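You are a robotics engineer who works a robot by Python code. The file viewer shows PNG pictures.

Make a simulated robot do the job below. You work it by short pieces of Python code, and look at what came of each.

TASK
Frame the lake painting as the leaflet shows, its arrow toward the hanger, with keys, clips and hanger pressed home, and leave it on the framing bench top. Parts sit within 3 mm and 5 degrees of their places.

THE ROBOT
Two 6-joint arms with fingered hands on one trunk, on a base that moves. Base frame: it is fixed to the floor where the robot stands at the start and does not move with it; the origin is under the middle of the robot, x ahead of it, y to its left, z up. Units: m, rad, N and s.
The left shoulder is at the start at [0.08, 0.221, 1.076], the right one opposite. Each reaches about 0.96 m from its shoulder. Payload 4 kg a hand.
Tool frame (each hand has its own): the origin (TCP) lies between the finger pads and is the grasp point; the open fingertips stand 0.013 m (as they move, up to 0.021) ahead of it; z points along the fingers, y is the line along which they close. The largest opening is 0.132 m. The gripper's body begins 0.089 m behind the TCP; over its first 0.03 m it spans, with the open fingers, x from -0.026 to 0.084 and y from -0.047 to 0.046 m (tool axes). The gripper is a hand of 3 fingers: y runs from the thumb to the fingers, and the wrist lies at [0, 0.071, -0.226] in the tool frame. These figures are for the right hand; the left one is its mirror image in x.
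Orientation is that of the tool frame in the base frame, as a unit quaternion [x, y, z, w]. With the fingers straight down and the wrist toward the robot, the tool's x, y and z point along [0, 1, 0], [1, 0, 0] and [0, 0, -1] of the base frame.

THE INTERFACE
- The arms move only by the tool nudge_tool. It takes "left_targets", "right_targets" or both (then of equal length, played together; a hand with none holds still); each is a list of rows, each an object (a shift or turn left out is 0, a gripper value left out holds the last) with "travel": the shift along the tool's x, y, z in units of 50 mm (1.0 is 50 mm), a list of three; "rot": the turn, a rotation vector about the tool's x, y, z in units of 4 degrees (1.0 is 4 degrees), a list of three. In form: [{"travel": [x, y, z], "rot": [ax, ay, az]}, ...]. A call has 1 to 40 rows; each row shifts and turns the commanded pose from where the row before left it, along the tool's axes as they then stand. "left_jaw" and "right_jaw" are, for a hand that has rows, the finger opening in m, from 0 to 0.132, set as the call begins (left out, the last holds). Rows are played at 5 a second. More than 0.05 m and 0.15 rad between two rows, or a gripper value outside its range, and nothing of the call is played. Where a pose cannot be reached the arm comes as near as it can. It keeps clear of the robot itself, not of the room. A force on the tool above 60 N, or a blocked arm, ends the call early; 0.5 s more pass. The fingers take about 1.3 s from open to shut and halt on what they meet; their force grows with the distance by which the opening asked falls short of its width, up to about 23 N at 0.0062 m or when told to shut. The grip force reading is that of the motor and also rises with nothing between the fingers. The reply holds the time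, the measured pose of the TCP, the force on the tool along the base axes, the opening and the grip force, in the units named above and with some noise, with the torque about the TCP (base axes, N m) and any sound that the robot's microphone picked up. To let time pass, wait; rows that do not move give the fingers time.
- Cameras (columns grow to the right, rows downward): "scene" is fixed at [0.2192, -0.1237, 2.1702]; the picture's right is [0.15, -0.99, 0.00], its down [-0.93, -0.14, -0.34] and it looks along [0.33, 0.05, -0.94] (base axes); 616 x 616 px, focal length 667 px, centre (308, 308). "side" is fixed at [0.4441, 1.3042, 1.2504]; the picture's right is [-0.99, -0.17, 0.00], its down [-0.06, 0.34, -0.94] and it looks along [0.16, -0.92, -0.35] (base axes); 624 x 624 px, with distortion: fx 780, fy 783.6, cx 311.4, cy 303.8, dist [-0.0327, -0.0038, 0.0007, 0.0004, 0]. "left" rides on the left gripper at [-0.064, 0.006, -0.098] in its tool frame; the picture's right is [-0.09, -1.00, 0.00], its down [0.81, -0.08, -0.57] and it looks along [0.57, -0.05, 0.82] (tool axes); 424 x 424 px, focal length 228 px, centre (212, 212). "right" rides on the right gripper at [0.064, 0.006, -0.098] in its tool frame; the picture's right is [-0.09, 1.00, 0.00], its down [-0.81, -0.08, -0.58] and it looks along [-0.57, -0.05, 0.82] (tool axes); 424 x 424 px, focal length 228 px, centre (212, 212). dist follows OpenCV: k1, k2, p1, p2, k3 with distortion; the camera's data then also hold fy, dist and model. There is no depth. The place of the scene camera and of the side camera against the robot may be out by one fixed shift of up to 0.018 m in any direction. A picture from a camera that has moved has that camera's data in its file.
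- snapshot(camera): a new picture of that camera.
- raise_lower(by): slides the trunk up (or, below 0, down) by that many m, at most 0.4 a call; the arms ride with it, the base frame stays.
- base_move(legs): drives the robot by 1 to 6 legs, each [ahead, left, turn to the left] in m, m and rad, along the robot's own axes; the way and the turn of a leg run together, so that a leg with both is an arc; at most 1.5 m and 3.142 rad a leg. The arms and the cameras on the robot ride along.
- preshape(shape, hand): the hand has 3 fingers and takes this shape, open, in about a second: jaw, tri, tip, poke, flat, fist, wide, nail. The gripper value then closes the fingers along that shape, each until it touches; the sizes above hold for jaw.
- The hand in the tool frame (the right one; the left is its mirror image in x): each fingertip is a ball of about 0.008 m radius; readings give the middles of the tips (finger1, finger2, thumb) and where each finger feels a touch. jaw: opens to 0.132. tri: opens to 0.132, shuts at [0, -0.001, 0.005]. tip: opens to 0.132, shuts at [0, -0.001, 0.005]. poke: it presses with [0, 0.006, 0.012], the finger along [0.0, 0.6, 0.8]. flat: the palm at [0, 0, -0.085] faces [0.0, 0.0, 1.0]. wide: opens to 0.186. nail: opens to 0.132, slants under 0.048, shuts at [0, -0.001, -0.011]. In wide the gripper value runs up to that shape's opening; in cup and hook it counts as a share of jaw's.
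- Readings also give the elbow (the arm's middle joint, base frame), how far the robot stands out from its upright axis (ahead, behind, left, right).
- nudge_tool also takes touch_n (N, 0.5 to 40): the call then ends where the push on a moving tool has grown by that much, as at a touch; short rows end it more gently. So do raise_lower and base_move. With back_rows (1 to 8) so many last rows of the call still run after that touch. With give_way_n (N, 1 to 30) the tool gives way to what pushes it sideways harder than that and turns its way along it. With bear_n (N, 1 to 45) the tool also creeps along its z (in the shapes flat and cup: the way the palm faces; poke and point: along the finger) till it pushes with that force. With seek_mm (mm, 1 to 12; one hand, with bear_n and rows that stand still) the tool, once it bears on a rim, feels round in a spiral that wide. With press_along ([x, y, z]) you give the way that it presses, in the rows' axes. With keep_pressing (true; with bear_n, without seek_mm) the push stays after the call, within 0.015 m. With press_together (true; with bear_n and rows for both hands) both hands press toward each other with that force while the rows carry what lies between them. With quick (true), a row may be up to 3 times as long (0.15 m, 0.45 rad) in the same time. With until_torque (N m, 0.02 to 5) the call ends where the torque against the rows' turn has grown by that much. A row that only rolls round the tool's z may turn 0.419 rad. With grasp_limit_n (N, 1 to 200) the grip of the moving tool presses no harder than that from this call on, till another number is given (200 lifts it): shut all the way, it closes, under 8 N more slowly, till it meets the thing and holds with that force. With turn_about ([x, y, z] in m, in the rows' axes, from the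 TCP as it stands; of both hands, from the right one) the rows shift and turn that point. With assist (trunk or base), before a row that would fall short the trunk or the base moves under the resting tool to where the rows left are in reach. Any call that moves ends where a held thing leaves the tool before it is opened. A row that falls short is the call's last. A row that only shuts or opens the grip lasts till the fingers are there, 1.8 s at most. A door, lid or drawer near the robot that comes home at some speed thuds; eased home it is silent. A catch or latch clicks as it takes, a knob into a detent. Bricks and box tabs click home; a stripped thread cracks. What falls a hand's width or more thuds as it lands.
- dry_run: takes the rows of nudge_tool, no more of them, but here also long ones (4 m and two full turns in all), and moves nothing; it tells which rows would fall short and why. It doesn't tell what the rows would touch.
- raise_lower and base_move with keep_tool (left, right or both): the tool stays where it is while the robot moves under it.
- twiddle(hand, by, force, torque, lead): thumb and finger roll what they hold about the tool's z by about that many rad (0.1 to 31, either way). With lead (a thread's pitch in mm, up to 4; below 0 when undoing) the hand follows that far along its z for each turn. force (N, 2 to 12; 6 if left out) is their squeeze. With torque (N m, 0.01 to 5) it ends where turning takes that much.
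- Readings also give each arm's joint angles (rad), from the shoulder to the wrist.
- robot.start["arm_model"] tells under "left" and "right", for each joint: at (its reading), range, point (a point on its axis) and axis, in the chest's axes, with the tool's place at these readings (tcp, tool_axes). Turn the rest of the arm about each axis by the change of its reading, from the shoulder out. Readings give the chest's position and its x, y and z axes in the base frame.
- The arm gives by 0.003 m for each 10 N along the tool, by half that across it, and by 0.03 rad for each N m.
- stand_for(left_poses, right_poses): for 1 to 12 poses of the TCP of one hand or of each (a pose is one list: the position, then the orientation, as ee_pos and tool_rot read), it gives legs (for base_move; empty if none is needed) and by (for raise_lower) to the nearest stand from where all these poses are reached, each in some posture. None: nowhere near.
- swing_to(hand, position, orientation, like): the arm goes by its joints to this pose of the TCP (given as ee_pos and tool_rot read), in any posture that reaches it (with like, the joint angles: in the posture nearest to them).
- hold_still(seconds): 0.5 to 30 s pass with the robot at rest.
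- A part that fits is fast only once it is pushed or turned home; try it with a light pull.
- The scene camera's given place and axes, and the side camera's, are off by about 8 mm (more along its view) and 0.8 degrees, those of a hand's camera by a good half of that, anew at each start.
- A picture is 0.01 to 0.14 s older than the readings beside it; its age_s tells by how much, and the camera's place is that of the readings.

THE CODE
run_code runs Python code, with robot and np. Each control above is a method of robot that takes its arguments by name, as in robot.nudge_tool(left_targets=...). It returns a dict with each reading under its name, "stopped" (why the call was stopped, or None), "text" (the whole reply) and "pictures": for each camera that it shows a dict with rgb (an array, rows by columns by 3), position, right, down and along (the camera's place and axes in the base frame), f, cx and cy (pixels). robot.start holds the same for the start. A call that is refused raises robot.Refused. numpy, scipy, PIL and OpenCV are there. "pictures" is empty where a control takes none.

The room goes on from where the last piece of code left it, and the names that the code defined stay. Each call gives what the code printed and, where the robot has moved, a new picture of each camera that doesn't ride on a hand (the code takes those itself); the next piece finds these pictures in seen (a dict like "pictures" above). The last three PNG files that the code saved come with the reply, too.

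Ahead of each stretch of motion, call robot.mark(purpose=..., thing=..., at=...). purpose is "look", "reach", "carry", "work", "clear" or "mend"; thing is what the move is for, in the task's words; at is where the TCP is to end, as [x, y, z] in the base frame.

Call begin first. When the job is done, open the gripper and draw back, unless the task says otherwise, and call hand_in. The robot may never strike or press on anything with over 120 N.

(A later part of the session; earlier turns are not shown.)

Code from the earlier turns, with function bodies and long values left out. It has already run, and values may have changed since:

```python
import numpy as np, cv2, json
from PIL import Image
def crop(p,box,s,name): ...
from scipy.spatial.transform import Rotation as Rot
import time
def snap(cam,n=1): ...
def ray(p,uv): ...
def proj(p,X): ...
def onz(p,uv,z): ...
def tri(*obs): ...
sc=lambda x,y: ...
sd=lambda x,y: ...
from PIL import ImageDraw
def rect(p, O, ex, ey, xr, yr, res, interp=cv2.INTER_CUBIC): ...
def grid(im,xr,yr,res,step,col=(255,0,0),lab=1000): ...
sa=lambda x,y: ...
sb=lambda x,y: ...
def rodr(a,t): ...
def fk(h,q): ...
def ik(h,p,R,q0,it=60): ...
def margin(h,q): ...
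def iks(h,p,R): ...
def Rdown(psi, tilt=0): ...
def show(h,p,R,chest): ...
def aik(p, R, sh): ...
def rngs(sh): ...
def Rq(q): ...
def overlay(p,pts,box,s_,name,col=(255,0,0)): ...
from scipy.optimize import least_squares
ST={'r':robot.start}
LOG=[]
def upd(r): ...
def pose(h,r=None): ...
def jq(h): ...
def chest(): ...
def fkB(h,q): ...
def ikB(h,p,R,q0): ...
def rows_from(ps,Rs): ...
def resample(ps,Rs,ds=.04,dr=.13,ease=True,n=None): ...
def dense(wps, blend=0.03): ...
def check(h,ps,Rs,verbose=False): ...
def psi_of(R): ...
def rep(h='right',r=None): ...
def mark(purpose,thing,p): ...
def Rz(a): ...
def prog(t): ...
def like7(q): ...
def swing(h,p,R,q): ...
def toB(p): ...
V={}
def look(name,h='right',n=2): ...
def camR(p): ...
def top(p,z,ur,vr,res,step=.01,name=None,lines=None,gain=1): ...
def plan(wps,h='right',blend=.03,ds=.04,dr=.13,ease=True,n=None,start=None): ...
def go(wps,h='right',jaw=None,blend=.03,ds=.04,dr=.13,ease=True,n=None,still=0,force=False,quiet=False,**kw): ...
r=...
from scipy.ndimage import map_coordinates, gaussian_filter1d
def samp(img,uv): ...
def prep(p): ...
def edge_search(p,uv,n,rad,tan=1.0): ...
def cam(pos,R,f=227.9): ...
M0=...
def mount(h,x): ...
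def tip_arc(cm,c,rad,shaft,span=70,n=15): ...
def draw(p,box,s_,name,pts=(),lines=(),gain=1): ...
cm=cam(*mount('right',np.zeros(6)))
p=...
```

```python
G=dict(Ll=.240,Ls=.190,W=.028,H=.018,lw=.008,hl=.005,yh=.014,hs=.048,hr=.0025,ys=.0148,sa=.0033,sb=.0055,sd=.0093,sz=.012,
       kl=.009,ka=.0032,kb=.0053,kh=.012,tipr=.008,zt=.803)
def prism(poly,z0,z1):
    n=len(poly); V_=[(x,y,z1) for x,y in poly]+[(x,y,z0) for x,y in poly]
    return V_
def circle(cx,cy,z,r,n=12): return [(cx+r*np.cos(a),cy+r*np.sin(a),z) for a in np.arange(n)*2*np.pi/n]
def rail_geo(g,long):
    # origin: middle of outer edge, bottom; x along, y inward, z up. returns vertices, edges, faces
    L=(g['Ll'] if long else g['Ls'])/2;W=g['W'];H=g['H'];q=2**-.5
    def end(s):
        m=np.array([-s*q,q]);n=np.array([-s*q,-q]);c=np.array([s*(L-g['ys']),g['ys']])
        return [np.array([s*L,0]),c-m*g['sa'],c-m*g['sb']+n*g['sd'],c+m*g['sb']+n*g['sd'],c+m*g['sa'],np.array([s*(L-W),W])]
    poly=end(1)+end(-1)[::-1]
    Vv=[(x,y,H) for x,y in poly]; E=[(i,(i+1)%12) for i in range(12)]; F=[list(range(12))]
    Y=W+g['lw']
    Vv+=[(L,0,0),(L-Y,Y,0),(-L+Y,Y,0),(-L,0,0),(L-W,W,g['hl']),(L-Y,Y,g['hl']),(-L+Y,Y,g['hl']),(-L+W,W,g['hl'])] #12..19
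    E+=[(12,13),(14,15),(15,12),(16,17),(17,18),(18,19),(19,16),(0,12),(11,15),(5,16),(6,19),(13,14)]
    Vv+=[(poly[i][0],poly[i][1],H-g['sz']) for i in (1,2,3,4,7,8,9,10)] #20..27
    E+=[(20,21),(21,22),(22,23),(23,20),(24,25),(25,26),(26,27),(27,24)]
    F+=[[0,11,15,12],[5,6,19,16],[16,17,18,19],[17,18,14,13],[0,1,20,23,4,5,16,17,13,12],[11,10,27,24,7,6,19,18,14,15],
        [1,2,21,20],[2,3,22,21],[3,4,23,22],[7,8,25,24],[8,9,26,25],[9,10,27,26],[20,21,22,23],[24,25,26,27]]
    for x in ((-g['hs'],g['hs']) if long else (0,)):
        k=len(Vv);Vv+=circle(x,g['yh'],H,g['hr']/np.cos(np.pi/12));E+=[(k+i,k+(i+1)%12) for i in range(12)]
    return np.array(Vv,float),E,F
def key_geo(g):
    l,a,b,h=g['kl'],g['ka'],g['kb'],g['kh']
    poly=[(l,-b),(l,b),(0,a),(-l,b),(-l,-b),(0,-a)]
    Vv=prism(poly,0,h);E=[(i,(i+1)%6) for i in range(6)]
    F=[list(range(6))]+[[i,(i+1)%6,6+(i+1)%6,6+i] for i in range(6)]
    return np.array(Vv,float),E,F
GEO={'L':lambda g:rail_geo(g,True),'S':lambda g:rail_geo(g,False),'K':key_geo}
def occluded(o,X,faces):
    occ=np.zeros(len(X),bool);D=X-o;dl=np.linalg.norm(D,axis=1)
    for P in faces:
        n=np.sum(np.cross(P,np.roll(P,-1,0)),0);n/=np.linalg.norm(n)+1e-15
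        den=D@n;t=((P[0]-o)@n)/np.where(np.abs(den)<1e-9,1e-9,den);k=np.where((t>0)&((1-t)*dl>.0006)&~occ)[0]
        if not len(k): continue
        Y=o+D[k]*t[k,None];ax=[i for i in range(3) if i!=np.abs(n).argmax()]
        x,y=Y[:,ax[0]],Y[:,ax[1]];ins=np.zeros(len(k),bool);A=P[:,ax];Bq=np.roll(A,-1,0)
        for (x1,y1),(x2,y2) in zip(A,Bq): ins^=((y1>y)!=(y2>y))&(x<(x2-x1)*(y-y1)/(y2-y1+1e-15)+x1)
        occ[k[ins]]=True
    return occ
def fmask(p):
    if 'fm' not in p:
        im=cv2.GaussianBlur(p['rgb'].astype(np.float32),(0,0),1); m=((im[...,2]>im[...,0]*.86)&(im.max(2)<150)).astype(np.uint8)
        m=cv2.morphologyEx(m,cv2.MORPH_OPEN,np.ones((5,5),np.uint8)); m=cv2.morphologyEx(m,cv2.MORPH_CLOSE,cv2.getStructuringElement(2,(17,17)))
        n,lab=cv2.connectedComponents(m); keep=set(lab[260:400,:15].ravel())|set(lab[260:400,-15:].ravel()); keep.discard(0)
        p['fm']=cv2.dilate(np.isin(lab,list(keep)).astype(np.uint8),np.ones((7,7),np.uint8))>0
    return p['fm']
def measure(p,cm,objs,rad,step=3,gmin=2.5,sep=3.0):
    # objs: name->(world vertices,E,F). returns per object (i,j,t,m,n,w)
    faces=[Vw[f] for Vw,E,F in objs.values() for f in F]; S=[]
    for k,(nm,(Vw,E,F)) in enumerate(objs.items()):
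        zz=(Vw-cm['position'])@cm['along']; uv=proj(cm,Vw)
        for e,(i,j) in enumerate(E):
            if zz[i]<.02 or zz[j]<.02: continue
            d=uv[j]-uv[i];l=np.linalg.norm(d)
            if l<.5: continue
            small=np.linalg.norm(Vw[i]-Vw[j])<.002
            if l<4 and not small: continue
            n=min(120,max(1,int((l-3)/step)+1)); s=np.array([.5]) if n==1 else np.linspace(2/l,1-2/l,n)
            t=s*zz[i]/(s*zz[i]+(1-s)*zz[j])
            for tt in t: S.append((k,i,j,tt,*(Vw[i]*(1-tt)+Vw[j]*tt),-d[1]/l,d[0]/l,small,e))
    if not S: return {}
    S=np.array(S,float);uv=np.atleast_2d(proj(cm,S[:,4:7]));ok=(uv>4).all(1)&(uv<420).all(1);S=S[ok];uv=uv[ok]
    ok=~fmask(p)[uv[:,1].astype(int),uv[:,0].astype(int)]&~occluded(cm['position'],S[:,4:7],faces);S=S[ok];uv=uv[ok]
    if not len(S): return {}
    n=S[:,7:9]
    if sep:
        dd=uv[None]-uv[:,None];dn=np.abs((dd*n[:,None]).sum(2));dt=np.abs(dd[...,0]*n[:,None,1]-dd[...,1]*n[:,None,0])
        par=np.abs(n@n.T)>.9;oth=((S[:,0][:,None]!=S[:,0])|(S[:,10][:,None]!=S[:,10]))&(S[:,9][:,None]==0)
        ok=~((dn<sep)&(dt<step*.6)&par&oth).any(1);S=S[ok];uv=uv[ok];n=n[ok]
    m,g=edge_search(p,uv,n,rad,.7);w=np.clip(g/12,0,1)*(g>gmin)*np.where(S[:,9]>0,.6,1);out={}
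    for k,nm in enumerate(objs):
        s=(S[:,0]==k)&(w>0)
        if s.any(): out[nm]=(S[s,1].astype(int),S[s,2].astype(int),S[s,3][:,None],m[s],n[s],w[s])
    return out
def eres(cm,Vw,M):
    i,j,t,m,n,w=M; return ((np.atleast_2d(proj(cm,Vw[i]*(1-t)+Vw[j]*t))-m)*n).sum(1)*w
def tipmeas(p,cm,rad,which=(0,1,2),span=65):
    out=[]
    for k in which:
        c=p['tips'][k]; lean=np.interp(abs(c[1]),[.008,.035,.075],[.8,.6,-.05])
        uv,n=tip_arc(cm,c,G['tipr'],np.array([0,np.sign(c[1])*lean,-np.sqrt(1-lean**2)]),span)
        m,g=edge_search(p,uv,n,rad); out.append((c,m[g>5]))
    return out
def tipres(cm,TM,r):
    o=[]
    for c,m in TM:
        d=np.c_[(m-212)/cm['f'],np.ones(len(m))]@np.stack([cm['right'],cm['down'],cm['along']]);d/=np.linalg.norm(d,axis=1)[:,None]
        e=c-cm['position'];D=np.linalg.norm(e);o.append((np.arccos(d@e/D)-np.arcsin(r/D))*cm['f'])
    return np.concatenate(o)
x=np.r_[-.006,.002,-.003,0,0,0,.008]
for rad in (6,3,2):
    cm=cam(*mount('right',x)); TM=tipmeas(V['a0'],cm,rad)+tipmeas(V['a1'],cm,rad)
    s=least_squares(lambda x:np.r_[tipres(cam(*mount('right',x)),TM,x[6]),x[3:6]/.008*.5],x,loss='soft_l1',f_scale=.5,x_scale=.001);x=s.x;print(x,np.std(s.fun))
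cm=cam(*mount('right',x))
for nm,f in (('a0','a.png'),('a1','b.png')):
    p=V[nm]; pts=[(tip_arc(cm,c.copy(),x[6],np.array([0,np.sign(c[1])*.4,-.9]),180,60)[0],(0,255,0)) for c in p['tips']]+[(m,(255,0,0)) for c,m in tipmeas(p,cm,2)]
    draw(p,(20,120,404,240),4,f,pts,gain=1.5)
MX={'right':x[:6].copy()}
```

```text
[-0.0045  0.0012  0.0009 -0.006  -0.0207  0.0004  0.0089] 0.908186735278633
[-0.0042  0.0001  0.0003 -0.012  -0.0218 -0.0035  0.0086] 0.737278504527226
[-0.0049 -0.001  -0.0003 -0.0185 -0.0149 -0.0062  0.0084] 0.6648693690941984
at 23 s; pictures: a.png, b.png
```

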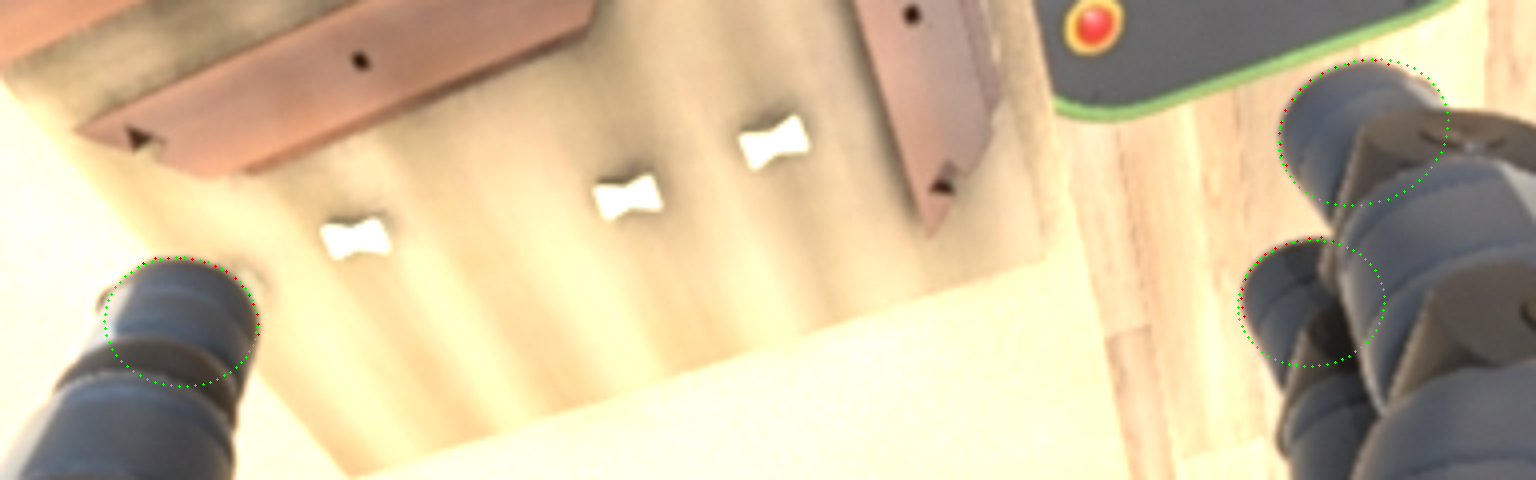

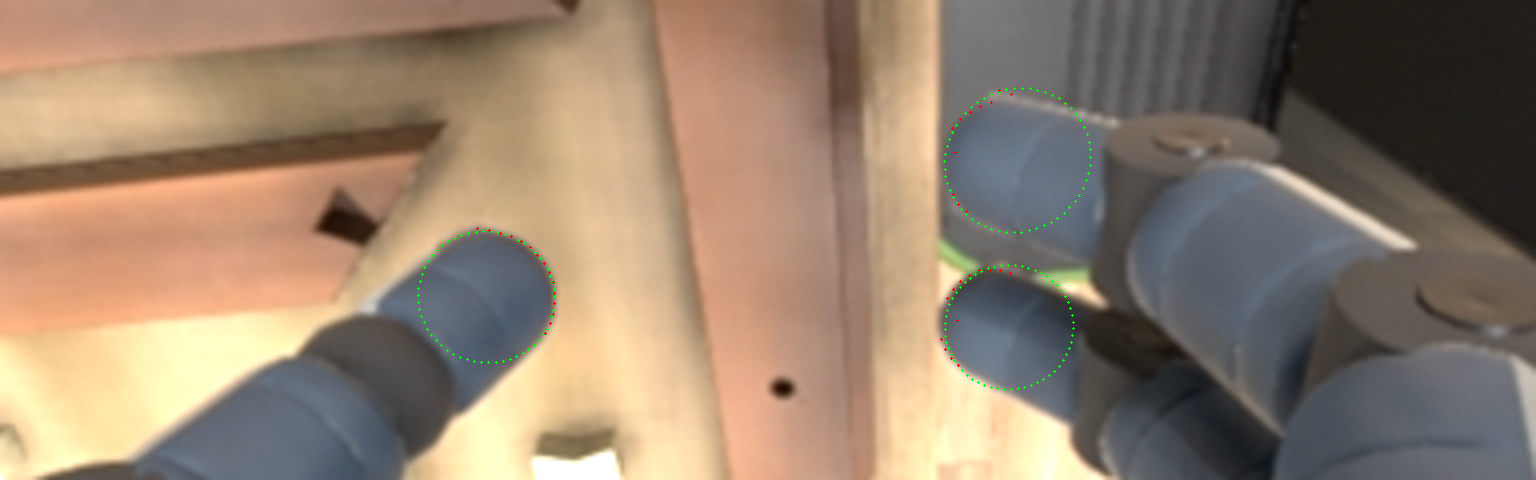

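```python
G.update(rf=.008,rt=.009,zb=.795)
O={}  # name -> dict(t=type, x=[u,v,dz,rx,ry,rz], z='zt'/'zb'/None, held=bool)
def addO(n,t,u,v,yaw,z='zt',dz=0,held=False,rv=None): O[n]=dict(t=t,x=np.array([u,v,dz,0,0,np.radians(yaw)],float),z=z,held=held,R0=np.eye(3) if rv is None else rv)
def opose(o,g,x=None):
    x=o['x'] if x is None else x
    z=x[2]+(0 if o['z'] is None else g[o['z']] if isinstance(o['z'],str) else sum(g[k] for k in o['z']))
    return np.array([x[0],x[1],z]),Rot.from_rotvec([x[3],x[4],0]).as_matrix()@Rot.from_rotvec([0,0,x[5]]).as_matrix()@o['R0']
SRC={'s':'tool'}
def vtool(p,d=None):
    d=p.get('d',np.zeros(6)) if d is None else d
    if SRC['s']=='tool': tp,tR=p['tp'],p['tR']
    else: tR=camR(p)@M0[p['h']][1].T; tp=p['position']-tR@M0[p['h']][0]
    return tp+d[:3],Rot.from_rotvec(d[3:]).as_matrix()@tR
def vcam(p,mx=None,d=None):
    tp,tR=vtool(p,d); mp,mR=mount(p['h'],MX[p['h']] if mx is None else mx); c=cam(tp+tR@mp,tR@mR); c['rgb']=p['rgb']; return c
def oworld(n,p,g=None,x=None,d=None,geo=None):
    g=g or G;o=O[n];Vv,E,F=geo or GEO[o['t']](g);t,R=opose(o,g,x)
    if o['held']: tp,tR=vtool(p,d);t=tp+tR@t;R=tR@R
    return Vv@R.T+t,E,F
def tipres2(cm,TM,g): return np.concatenate([tipres(cm,[(c,m)],g['rt'] if c[1]<0 else g['rf']) for c,m in TM])
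def tipmeas(p,cm,rad,which=(0,1,2),span=65):
    out=[]
    for k in which:
        c=p['tips'][k]; lean=np.interp(abs(c[1]),[.008,.035,.075],[.8,.6,-.05])
        uv,n=tip_arc(cm,c,G['rt'] if k==2 else G['rf'],np.array([0,np.sign(c[1])*lean,-np.sqrt(1-lean**2)]),span)
        m,g=edge_search(p,uv,n,rad); out.append((c,m[g>5]))
    return out
def BA(views,objs={},dims=(),mnt=False,vs=(.001,.002),rads=(3,2,1.5),tips=(),fixv=(),verbose=True,oprior=None,dsig=.002,step=3):
    # objs: name -> free indices
    from scipy.sparse import lil_matrix
    h=V[views[0]]['h']; G0=dict(G); X0={n:O[n]['x'].copy() for n in objs}
    for rad in rads:
        MS={v:measure(V[v],vcam(V[v]),{n:oworld(n,V[v]) for n in V[v]['objs']},rad,step) for v in views}
        TM=sum([tipmeas(V[v],cam(*mount(h,MX[h])),min(rad,2.5),w) for v,w in tips],[])
        fv=[v for v in views if vs and v not in fixv]
        x0=np.concatenate([MX[h] if mnt else [],[G[k] for k in dims]]+[O[n]['x'][list(i)] for n,i in objs.items()]+[V[v].get('d',np.zeros(6)) for v in fv])
        def unpack(x):
            k=6 if mnt else 0; mx=x[:6] if mnt else MX[h]; g=dict(G); g.update(zip(dims,x[k:k+len(dims)])); k+=len(dims); ox={}
            for n,i in objs.items(): ox[n]=O[n]['x'].copy(); ox[n][list(i)]=x[k:k+len(i)]; k+=len(i)
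            return mx,g,ox,{v:x[k+6*a:k+6*a+6] for a,v in enumerate(fv)}
        cache={}
        def res(x,parts=False):
            mx,g,ox,dv=unpack(x); gk=tuple(g.values()); o={}
            if gk not in cache: cache[gk]={t:GEO[t](g) for t in {O[n]['t'] for v in views for n in V[v]['objs']}}
            geo=cache[gk]
            for v in views:
                d=dv.get(v); kv=(v,mx.tobytes(),None if d is None else d.tobytes())
                if kv not in cache: cache[kv]=vcam(V[v],mx,d)
                for n,M in MS[v].items():
                    ko=(kv,n,gk,ox[n].tobytes() if n in ox else 0)
                    if ko not in cache: cache[ko]=eres(cache[kv],oworld(n,V[v],g,ox.get(n),d,geo[O[n]['t']])[0],M)
                    o[v,n]=cache[ko]
            if TM: o['tips']=tipres2(cam(*mount(h,mx)),TM,g)*.5
            if parts: return o
            e=np.concatenate(list(o.values())); e=e/(1+(e/.35)**2)**.25/.5
            pr=[d/np.repeat(V[v].get('vs',vs),3) for v,d in dv.items()]+[[(g[k]-G0[k])/(dsig if k[0]!='z' else .01) for k in dims]]
            if mnt: pr.append(mx/np.repeat([.005,.008],3))
            for n,i in objs.items(): pr.append(((ox[n]-X0[n])/np.array((oprior or {}).get(n,[.01,.01,.01,.2,.2,.2])))[list(i)])
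            return np.concatenate([e]+pr)
        s=least_squares(res,x0,x_scale=.001,max_nfev=12,ftol=1e-5)
        mx,g,ox,dv=unpack(s.x); MX[h]=mx.copy(); G.update(g)
        for n in ox: O[n]['x']=ox[n]
        for v in dv: V[v]['d']=dv[v].copy()
    for v in views: V[v]['MS']=MS[v]
    sd_=np.sqrt(np.diag(np.linalg.pinv(s.jac.T@s.jac)))
    if verbose:
        k=0
        if mnt: print('mount',MX[h]*1000,'+-',(sd_[:6]*1000).round(2));k=6
        if dims: print({d:'%.2f+-%.2f'%(G[d]*1000,sd_[k+a]*1000) for a,d in enumerate(dims)}); k+=len(dims)
        for n,i in objs.items(): x=O[n]['x']; print(n,(x[:3]*1000).round(2),np.degrees(x[3:]).round(2),'+-',(sd_[k:k+len(i)]*1000).round(2)); k+=len(i)
        o=res(s.x,True)
        for v in views:
            d=V[v].get('d',np.zeros(6)); print(v,'d',(d[:3]*1000).round(2),np.degrees(d[3:]).round(2),{n:(len(e),round(float(np.median(np.abs(e))),2)) for (a,n),e in [(k_,e_) for k_,e_ in o.items() if k_!='tips'] if a==v})
        if TM: print('tips',np.median(np.abs(o['tips']))*2)
def showfit(v,name='a.png',box=(0,0,424,424),s_=3.4,gain=1.2,extra=(),dots=True):
    p=V[v];cm=vcam(p);L=[];objs={n:oworld(n,p) for n in list(p['objs'])+list(extra)};faces=[Vw[f] for Vw,E,F in objs.values() for f in F];pts=[]
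    for n,(Vw,E,F) in objs.items():
        E=np.array(E);t=np.linspace(0,1,13)[None,:,None];X=(Vw[E[:,0]][:,None]*(1-t)+Vw[E[:,1]][:,None]*t)
        mid=(X[:,1:]+X[:,:-1])/2;oc=occluded(cm['position'],mid.reshape(-1,3),faces).reshape(len(E),12)|((mid-cm['position'])@cm['along']<.01);uv=proj(cm,X.reshape(-1,3)).reshape(len(E),13,2)
        L+=[(uv[a,b:b+2],(0,255,0) if n not in extra else (0,255,255)) for a in range(len(E)) for b in range(12) if not oc[a,b]]
    if dots: pts=[(M[3],(255,0,0)) for M in p.get('MS',{}).values()]
    return draw(p,box,s_,name,pts,L,gain)
c1=vcam(V['a1']);c0=vcam(V['a0'])
for nm,a,b in (('L2a',(744,371),(647,652)),('L2b',(657,54),(603,265)),('L1b',(380,205),(139,337)),('S1',(331,406),(35,566))):
    print(nm,tri((c0,np.array(a)/3),(c1,np.array(b)/3)))
print(onz(c0,np.array((147,317))/3,.822),onz(c0,np.array((100,130))/3,.822),[onz(c0,np.array(k)/3,.816) for k in ((641,466),(531,507),(327,537))])
```

```text
L2a (array([ 0.5919, -0.0168,  0.8283]), [0.0009567401807336031, 0.0009567401807335205])
L2b (array([ 0.593 , -0.1114,  0.8323]), [0.0008675403645286246, 0.0008675403645285775])
L1b (array([ 0.6871, -0.107 ,  0.8292]), [0.0003199968791442206, 0.0003199968791440826])
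S1 (array([ 0.7402, -0.0583,  0.8267]), [0.0005388458342105149, 0.0005388458342103061])
[ 0.7845 -0.1062  0.822 ] [ 0.759  -0.1536  0.822 ] [array([0.6401, 0.0092, 0.816 ]), array([0.6906, 0.01  , 0.816 ]), array([ 0.7804, -0.0084,  0.816 ])]
at 23 s; pictures: none, as the robot has not moved
```

```python
G.update(zt=.808,Ll=.236,Ls=.186,W=.027,hs=.0475)
addO('L2t','L',.606,-.0635,90);addO('L1t','L',.734,-.093,180);addO('S1t','S',.740,-.0715,0);addO('S2t','S',.757,-.139,180)
for n,(u,v,a) in dict(K4t=(.639,.008,0),K3t=(.689,.008,-6),K2t=(.778,-.010,-12),K1t=(.833,-.007,0)).items(): addO(n,'K',u,v,a)
for v in ('a0','a1'): V[v]['objs']=['L2t','L1t','S1t','S2t','K4t','K3t','K2t']
P3=(0,1,5); t=time.time()
BA(['a0','a1'],{n:P3 for n in V['a0']['objs']},dims=('zt',),rads=(5,4,3),verbose=False)
BA(['a0','a1'],{n:P3 for n in V['a0']['objs']},dims=('zt','Ll','Ls','W','H','lw','hl','yh','hs','hr','ys','sa','sb','sd','sz','kl','ka','kb','kh','rf','rt'),mnt=True,tips=[('a0',(0,1,2)),('a1',(0,1,2))],rads=(3,2,2,1.5))
print(time.time()-t)
showfit('a0','a.png',(0,0,300,200),5);showfit('a1','b.png',(0,0,280,290),5)
```

```text
mount [-6.5459  1.4911 -0.3578 -7.6625 -1.1592  3.4354] +- [0.31 0.57 0.46 1.94 2.31 3.84]
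{'zt': '808.06+-1.53', 'Ll': '235.67+-1.32', 'Ls': '185.96+-1.06', 'W': '27.11+-0.16', 'H': '15.85+-0.20', 'lw': '6.62+-0.08', 'hl': '4.99+-0.35', 'yh': '13.67+-0.13', 'hs': '47.74+-0.30', 'hr': '2.33+-0.08', 'ys': '14.67+-0.10', 'sa': '3.09+-0.14', 'sb': '5.62+-0.14', 'sd': '8.99+-0.09', 'sz': '9.95+-0.25', 'kl': '9.35+-0.13', 'ka': '3.37+-0.22', 'kb': '6.15+-0.24', 'kh': '10.68+-0.53', 'rf': '8.46+-0.30', 'rt': '9.07+-0.30'}
L2t [606.16 -64.16   0.  ] [ 0.    0.   90.13] +- [0.79 0.82 4.14]
L1t [737.4 -95.2   0. ] [  0.    0.  179.7] +- [1.13 0.88 4.16]
S1t [743.05 -73.65   0.  ] [0.   0.   0.51] +- [1.14 0.91 4.2 ]
S2t [ 759.22 -142.34    0.  ] [  0.     0.   180.26] +- [1.28 0.95 4.22]
K4t [641.61   6.39   0.  ] [ 0.    0.   -0.65] +- [ 0.8   1.06 20.97]
K3t [691.5    6.84   0.  ] [ 0.    0.   -8.53] +- [ 0.94  1.08 32.63]
K2t [780.79 -11.56   0.  ] [  0.     0.   -13.89] +- [ 1.33  1.16 27.68]
a0 d [0.72 0.91 0.12] [-0.03 -0.04 -0.04] {'L2t': (144, 0.28), 'L1t': (155, 0.18), 'S1t': (100, 0.19), 'S2t': (157, 0.12), 'K4t': (14, 0.08), 'K3t': (14, 0.05), 'K2t': (14, 0.1)}
a1 d [-0.71 -0.72 -0.16] [-0.01  0.06  0.04] {'L2t': (289, 0.19), 'L1t': (125, 0.15), 'S1t': (108, 0.1), 'S2t': (90, 0.1), 'K4t': (18, 0.06), 'K3t': (2, 0.07), 'K2t': (13, 0.15)}
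tips 0.36114157296306637
7.132728338241577
at 23 s; pictures: a.png, b.png
```

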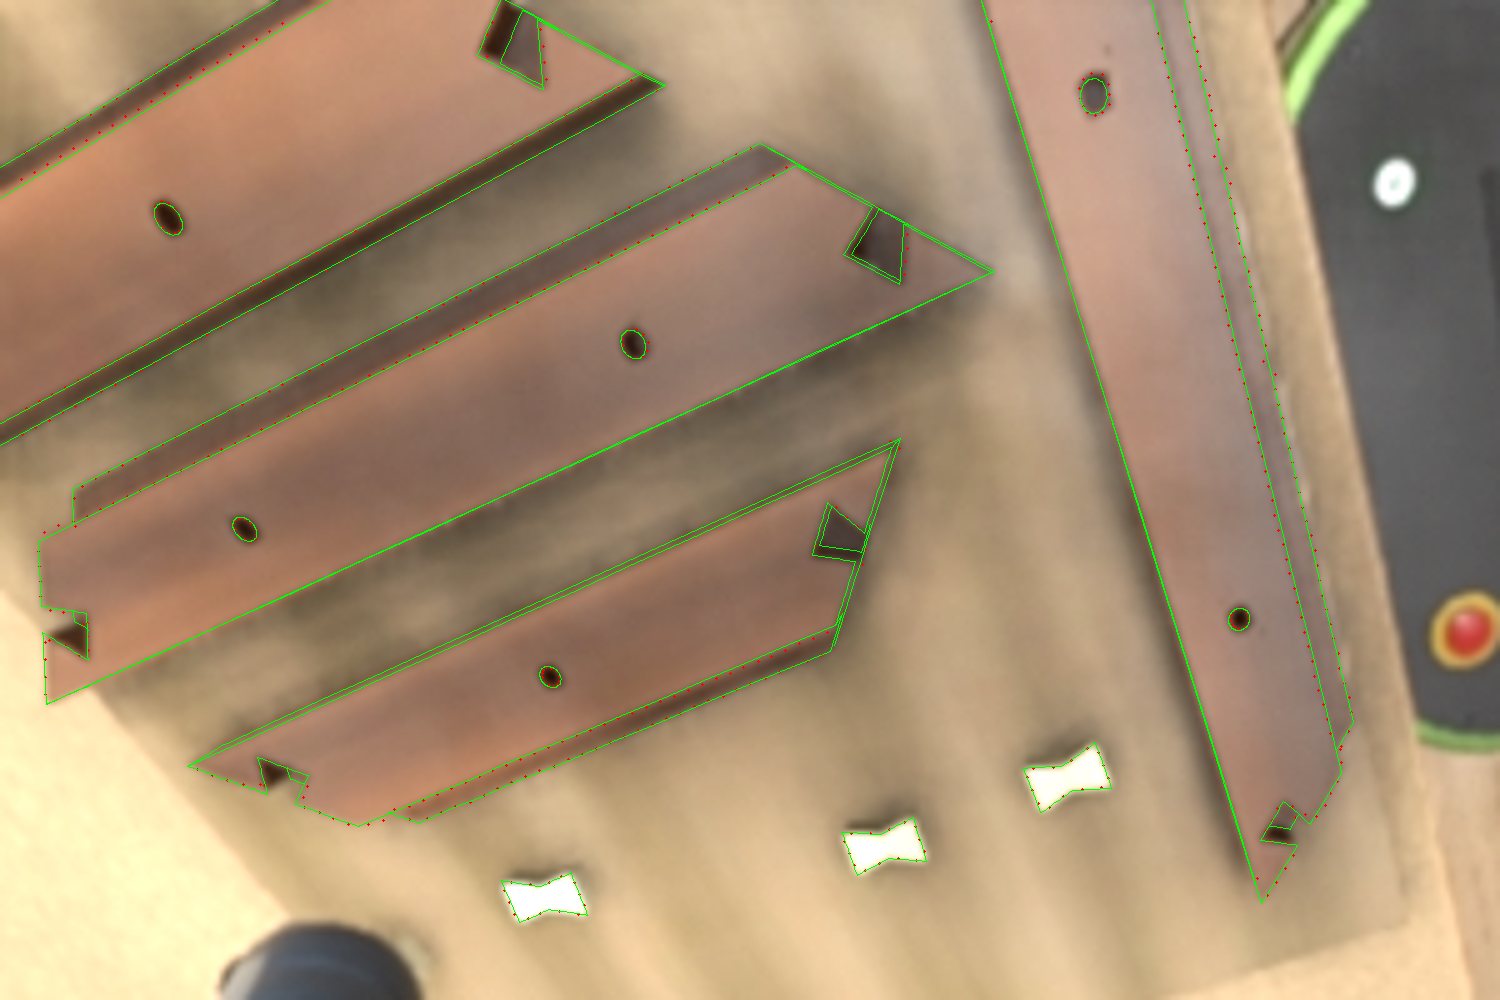

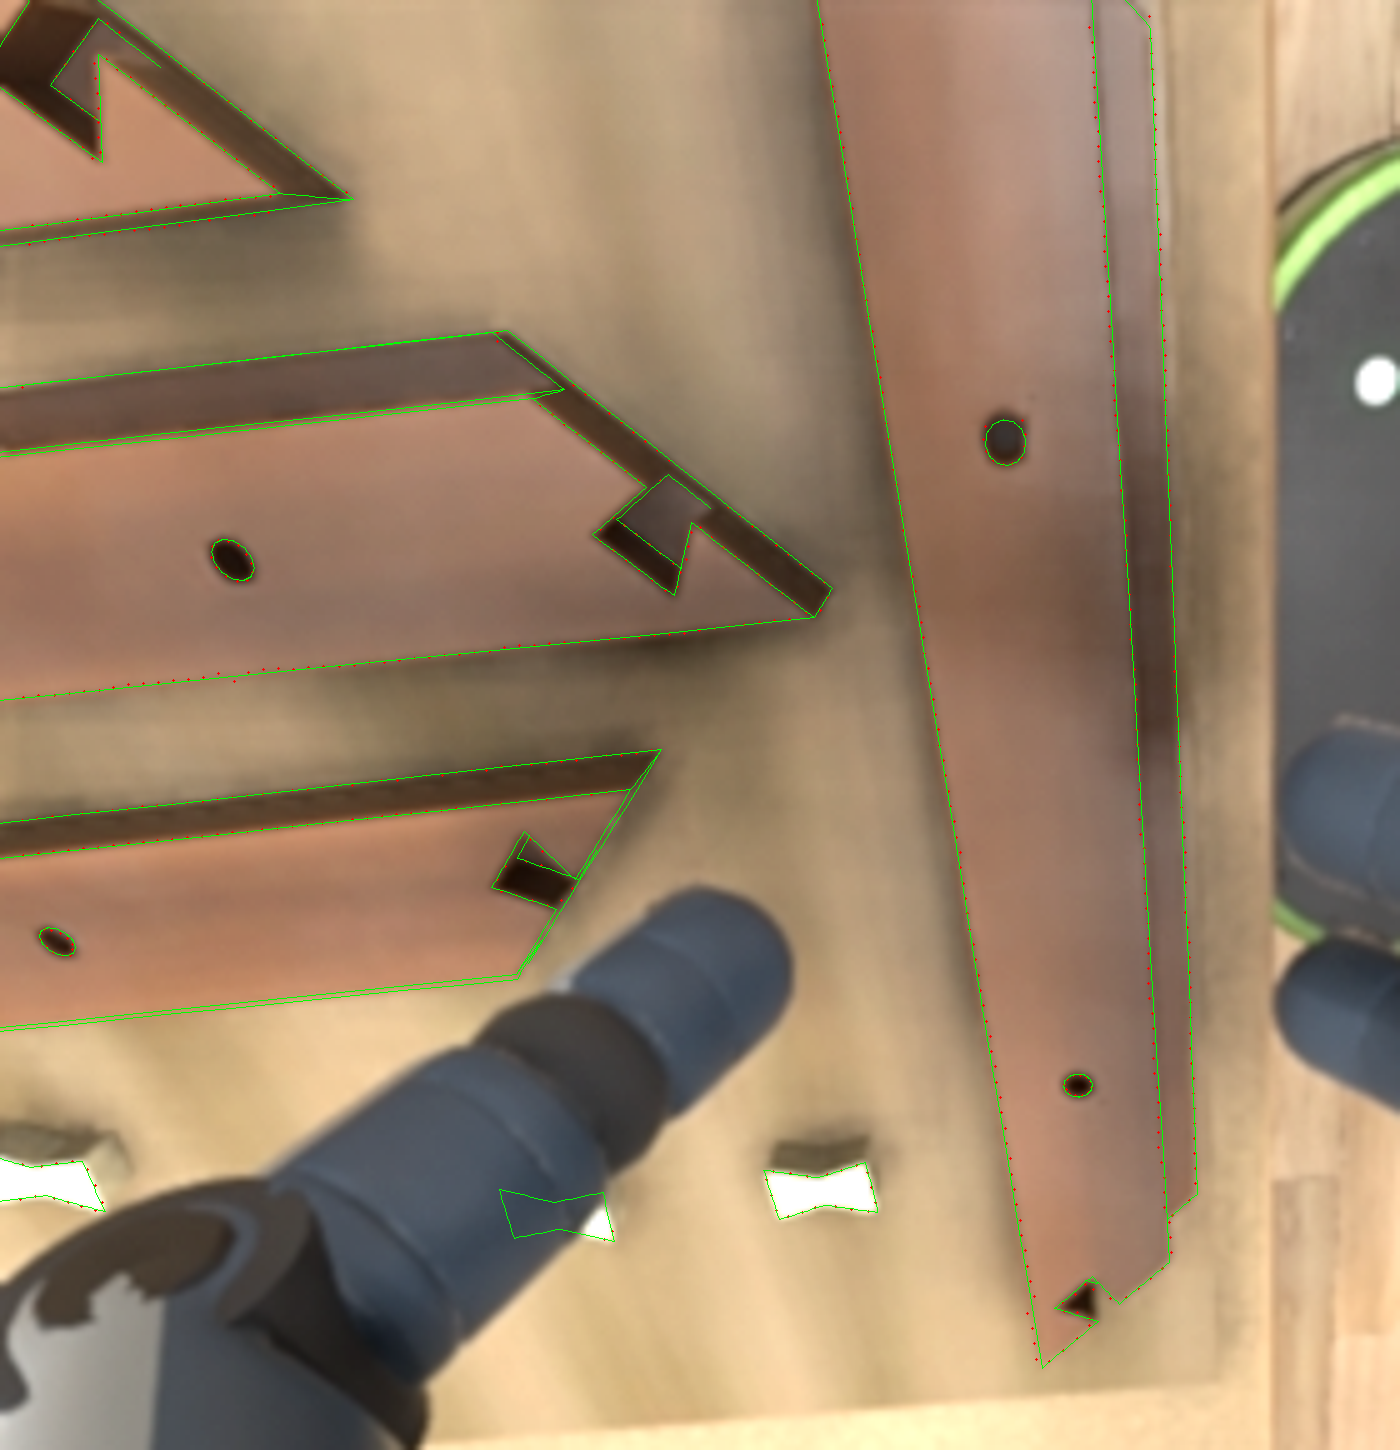

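```python
import copy
sav=(copy.deepcopy(O),dict(G),MX['right'].copy())
SRC['s']='cam'
for v in ('a0','a1'): V[v]['d']=np.zeros(6)
ALLD=('zt','Ll','Ls','W','H','lw','hl','yh','hs','hr','ys','sa','sb','sd','sz','kl','ka','kb','kh','rf','rt')
BA(['a0','a1'],{n:P3 for n in V['a0']['objs']},dims=ALLD,mnt=True,tips=[('a0',(0,1,2)),('a1',(0,1,2))],rads=(4,3,2,1.5))
for v in ('a0','a1'):
    tp,tR=vtool(V[v],np.zeros(6)); print(v,(tp-V[v]['tp'])*1000,np.degrees(Rot.from_matrix(tR@V[v]['tR'].T).as_rotvec()))
```

```text
mount [-6.4676  1.2748 -0.3657 -9.0577 -1.6432  2.8278] +- [0.31 0.57 0.46 1.94 2.31 3.84]
{'zt': '806.75+-1.53', 'Ll': '236.21+-1.32', 'Ls': '186.35+-1.06', 'W': '27.18+-0.16', 'H': '15.86+-0.20', 'lw': '6.64+-0.08', 'hl': '4.95+-0.35', 'yh': '13.70+-0.13', 'hs': '47.88+-0.30', 'hr': '2.36+-0.08', 'ys': '14.70+-0.10', 'sa': '3.11+-0.14', 'sb': '5.63+-0.14', 'sd': '9.01+-0.09', 'sz': '9.94+-0.24', 'kl': '9.38+-0.13', 'ka': '3.39+-0.23', 'kb': '6.18+-0.24', 'kh': '10.49+-0.53', 'rf': '8.45+-0.30', 'rt': '9.07+-0.30'}
L2t [605.43 -64.76   0.  ] [ 0.    0.   90.16] +- [0.79 0.82 4.14]
L1t [736.98 -95.74   0.  ] [  0.     0.   179.73] +- [1.13 0.88 4.15]
S1t [742.64 -74.14   0.  ] [0.   0.   0.54] +- [1.14 0.91 4.2 ]
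S2t [ 758.88 -142.98    0.  ] [  0.     0.   180.29] +- [1.28 0.95 4.21]
K4t [640.97   6.12   0.  ] [ 0.    0.   -0.61] +- [ 0.8   1.06 20.98]
K3t [691.02   6.6    0.  ] [ 0.    0.   -8.56] +- [ 0.94  1.08 32.6 ]
K2t [780.6  -11.79   0.  ] [  0.     0.   -14.01] +- [ 1.33  1.16 27.61]
a0 d [ 0.13  0.12 -0.51] [-0.07 -0.06 -0.05] {'L2t': (143, 0.3), 'L1t': (154, 0.17), 'S1t': (100, 0.18), 'S2t': (157, 0.11), 'K4t': (14, 0.08), 'K3t': (14, 0.06), 'K2t': (14, 0.1)}
a1 d [-0.1  -0.1   0.52] [0.03 0.1  0.05] {'L2t': (292, 0.2), 'L1t': (124, 0.15), 'S1t': (108, 0.09), 'S2t': (97, 0.1), 'K4t': (18, 0.06), 'K3t': (2, 0.07), 'K2t': (13, 0.11)}
tips 0.3519740720569948
a0 [-0.017   0.2066  0.0435] [0.0016 0.0012 0.0002]
a1 [-1.4702 -1.2404 -1.6979] [-0.1092 -0.1547 -0.0089]
at 23 s; pictures: none, as the robot has not moved
```

```python
VS=(.00012,.0005)
BA(['a0','a1'],{n:P3 for n in V['a0']['objs']},dims=ALLD,mnt=True,tips=[('a0',(0,1,2)),('a1',(0,1,2))],rads=(2,1.5),vs=VS,dsig=.01)
TRUE={}
def tpose(h='right'):
    key=(h,len(LOG))
    if key not in TRUE:
        p=toB(robot.snapshot(camera=h)['pictures'][h]); p['h']=h; TRUE[key]=vtool(p,np.zeros(6))
    return TRUE[key]
def look(name,objs=None,h='right',n=2):
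    p=toB(snap(h,n)); p['tp'],p['tR']=pose(h); p['tips']=np.array(ST['r'][h+'_fingertips']); p['h']=h; p['w']=ST['r'][h+'_width']; p['shape']=ST['r'][h+'_shape']
    p['objs']=list(objs or []); V[name]=p; TRUE[(h,len(LOG))]=vtool(p,np.zeros(6)); return p
def plan(wps,h='right',blend=.03,ds=.04,dr=.13,ease=True,n=None,start=None):
    P,Rs=dense([start or tpose(h)]+list(wps),blend); return resample(P,Rs,ds,dr,ease,n)
def go(wps,h='right',jaw=None,blend=.03,ds=.04,dr=.13,ease=True,n=None,still=0,force=False,**kw):
    ps,Rs=plan(wps,h,blend,ds,dr,ease,n)
    m,e=check(h,ps,Rs)
    if (m<0.0 or e>.002) and not force: raise RuntimeError('path not in reach')
    rows=rows_from(ps,Rs)+[{'travel':[0,0,0],'rot':[0,0,0]}]*still
    if jaw is not None: kw[h+'_jaw']=float(jaw)
    while rows:
        r=upd(robot.nudge_tool(**{h+'_targets':rows[:40]},**kw)); rows=rows[40:]
        if r['stopped']: break
    rep(h); p,R=tpose(h); print('   true',p,'err mm',((p-ps[-1])*1000).round(1),'deg',np.degrees(Rot.from_matrix(R@Rs[-1].T).as_rotvec()).round(2))
    return r
def grip(w,h='right',n=1,**kw):
    r=upd(robot.nudge_tool(**{h+'_targets':[{'travel':[0,0,0],'rot':[0,0,0]}]*n,h+'_jaw':float(w)},**kw)); rep(h); print('   tips',r[h+'_fingertips']); return r
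print(tpose())
```

```text
mount [-6.2753  1.2306 -0.0837 -7.1136 -4.2535  1.1663] +- [0.25 0.46 0.44 1.27 1.31 3.03]
{'zt': '805.27+-0.68', 'Ll': '237.88+-0.56', 'Ls': '187.72+-0.52', 'W': '27.34+-0.08', 'H': '15.90+-0.18', 'lw': '6.65+-0.07', 'hl': '4.96+-0.36', 'yh': '13.79+-0.11', 'hs': '48.21+-0.17', 'hr': '2.39+-0.08', 'ys': '14.77+-0.08', 'sa': '3.12+-0.14', 'sb': '5.69+-0.14', 'sd': '9.06+-0.08', 'sz': '9.95+-0.23', 'kl': '9.43+-0.12', 'ka': '3.42+-0.23', 'kb': '6.22+-0.25', 'kh': '10.99+-0.52', 'rf': '8.66+-0.25', 'rt': '8.94+-0.26'}
L2t [605.87 -64.1    0.  ] [ 0.    0.   90.23] +- [0.28 0.34 3.12]
L1t [738.41 -95.07   0.  ] [  0.     0.   179.83] +- [0.45 0.45 3.12]
S1t [744.21 -73.21   0.  ] [0.   0.   0.68] +- [0.47 0.46 3.18]
S2t [ 760.49 -142.53    0.  ] [  0.     0.   180.41] +- [0.54 0.54 3.19]
K4t [641.48   7.1    0.  ] [ 0.    0.   -0.43] +- [ 0.32  0.47 21.03]
K3t [691.84   7.8    0.  ] [ 0.    0.   -8.43] +- [ 0.41  0.49 32.44]
K2t [782.15 -10.46   0.  ] [  0.     0.   -13.87] +- [ 0.59  0.63 27.38]
a0 d [ 0.08  0.02 -0.02] [-0.   -0.02 -0.01] {'L2t': (144, 0.3), 'L1t': (154, 0.19), 'S1t': (100, 0.19), 'S2t': (157, 0.12), 'K4t': (14, 0.1), 'K3t': (14, 0.05), 'K2t': (14, 0.11)}
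a1 d [-0.08 -0.02  0.02] [-0.    0.02  0.01] {'L2t': (291, 0.2), 'L1t': (125, 0.17), 'S1t': (107, 0.11), 'S2t': (96, 0.12), 'K4t': (18, 0.06), 'K3t': (2, 0.06), 'K2t': (13, 0.16)}
tips 0.36453768224804783
(array([ 0.5928, -0.0728,  0.8775]), array([[-0.0017, -1.    , -0.0045],
       [-1.    ,  0.0017, -0.0011],
       [ 0.0011,  0.0045, -1.    ]]))
at 23 s; pictures: none, as the robot has not moved
```

```python
gp=np.array([.5924,-.064,.8226]); gR=Rdown(180.2,3)
mark('reach','first long rail',gp)
go([(gp+[0,0,.015],gR),(gp,gR)],jaw=.038,blend=.01,ds=.012,touch_n=4)
p=look('a2',V['a0']['objs']); print(p['tips'])
BA(['a0','a1','a2'],{n:P3 for n in V['a0']['objs']},dims=ALLD,mnt=True,tips=[('a0',(0,1,2)),('a1',(0,1,2)),('a2',(0,1,2))],rads=(2,1.5),vs=VS,dsig=.01)
showfit('a2','a.png')
tp,tR=tpose(); print(tp+p['tips']@tR.T)
```

```text
check right rows 7 min margins [1.49 0.68 0.18 2.63 0.75 0.21] ik err 0.0000 max dq 0.03 end q [-0.37 -0.46  2.22 -0.24 -1.16 -2.75]
t 26.1 right p [ 0.5921 -0.0635  0.8258] psi -179.68 z [-0.054   0.0007 -0.9985] F [-0.7602  0.2684 -0.2   ] w 0.0381 grip 0.0 stopped None
    {'right_touch': [None, None, [0.0008, -0.03, 0.0143]], "right joints allow a turn about the tool's z of": [1.396, -0.175]}
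   true [ 0.5903 -0.0649  0.8226] err mm [-2.1 -0.9 -0. ] deg [-0.05  0.08  0.12]
[[ 0.0113  0.0266  0.0051]
 [-0.0117  0.0271  0.0046]
 [ 0.0006 -0.0278  0.0043]]
mount [ -6.4922   0.545   -0.9317 -10.9868  -0.8753  -1.4239] +- [0.22 0.37 0.38 0.95 0.98 2.6 ]
{'zt': '806.04+-0.50', 'Ll': '236.52+-0.41', 'Ls': '187.17+-0.37', 'W': '27.43+-0.06', 'H': '15.75+-0.13', 'lw': '6.62+-0.06', 'hl': '4.98+-0.26', 'yh': '13.80+-0.10', 'hs': '48.14+-0.14', 'hr': '2.38+-0.07', 'ys': '14.60+-0.06', 'sa': '2.74+-0.09', 'sb': '5.52+-0.10', 'sd': '8.77+-0.08', 'sz': '9.34+-0.24', 'kl': '9.57+-0.12', 'ka': '3.39+-0.19', 'kb': '6.17+-0.20', 'kh': '9.66+-0.35', 'rf': '8.44+-0.21', 'rt': '8.61+-0.22'}
L2t [605.42 -64.63   0.  ] [ 0.    0.   90.52] +- [0.24 0.27 2.65]
L1t [737.9  -95.12   0.  ] [  0.     0.   180.04] +- [0.36 0.39 2.65]
S1t [743.22 -73.52   0.  ] [0.   0.   0.85] +- [0.36 0.4  2.8 ]
S2t [ 760.07 -142.5     0.  ] [  0.     0.   180.62] +- [0.44 0.47 2.76]
K4t [640.85   7.21   0.  ] [ 0.    0.   -0.73] +- [ 0.28  0.39 15.95]
K3t [691.21   7.86   0.  ] [ 0.    0.   -8.72] +- [ 0.37  0.42 33.01]
K2t [781.82 -10.32   0.  ] [  0.    0.  -13.6] +- [ 0.46  0.54 27.31]
a0 d [ 0.1   0.07 -0.03] [ 0.01 -0.02  0.  ] {'L2t': (140, 0.31), 'L1t': (153, 0.17), 'S1t': (100, 0.2), 'S2t': (157, 0.12), 'K4t': (14, 0.09), 'K3t': (14, 0.08), 'K2t': (13, 0.04)}
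a1 d [-0.33 -0.18 -0.02] [-0.02  0.04  0.03] {'L2t': (292, 0.24), 'L1t': (125, 0.28), 'S1t': (111, 0.13), 'S2t': (94, 0.16), 'K4t': (18, 0.12), 'K3t': (2, 0.36), 'K2t': (13, 0.09)}
a2 d [0.23 0.11 0.05] [ 0.   -0.01 -0.03] {'L2t': (197, 0.3), 'L1t': (124, 0.34), 'S1t': (107, 0.23), 'K4t': (22, 0.18), 'K3t': (2, 0.61)}
tips 0.38810806130609554
[[ 0.5635 -0.0763  0.8189]
 [ 0.5629 -0.0533  0.8194]
 [ 0.6178 -0.0653  0.8168]]
at 26 s; pictures: scene, side, a.png
```

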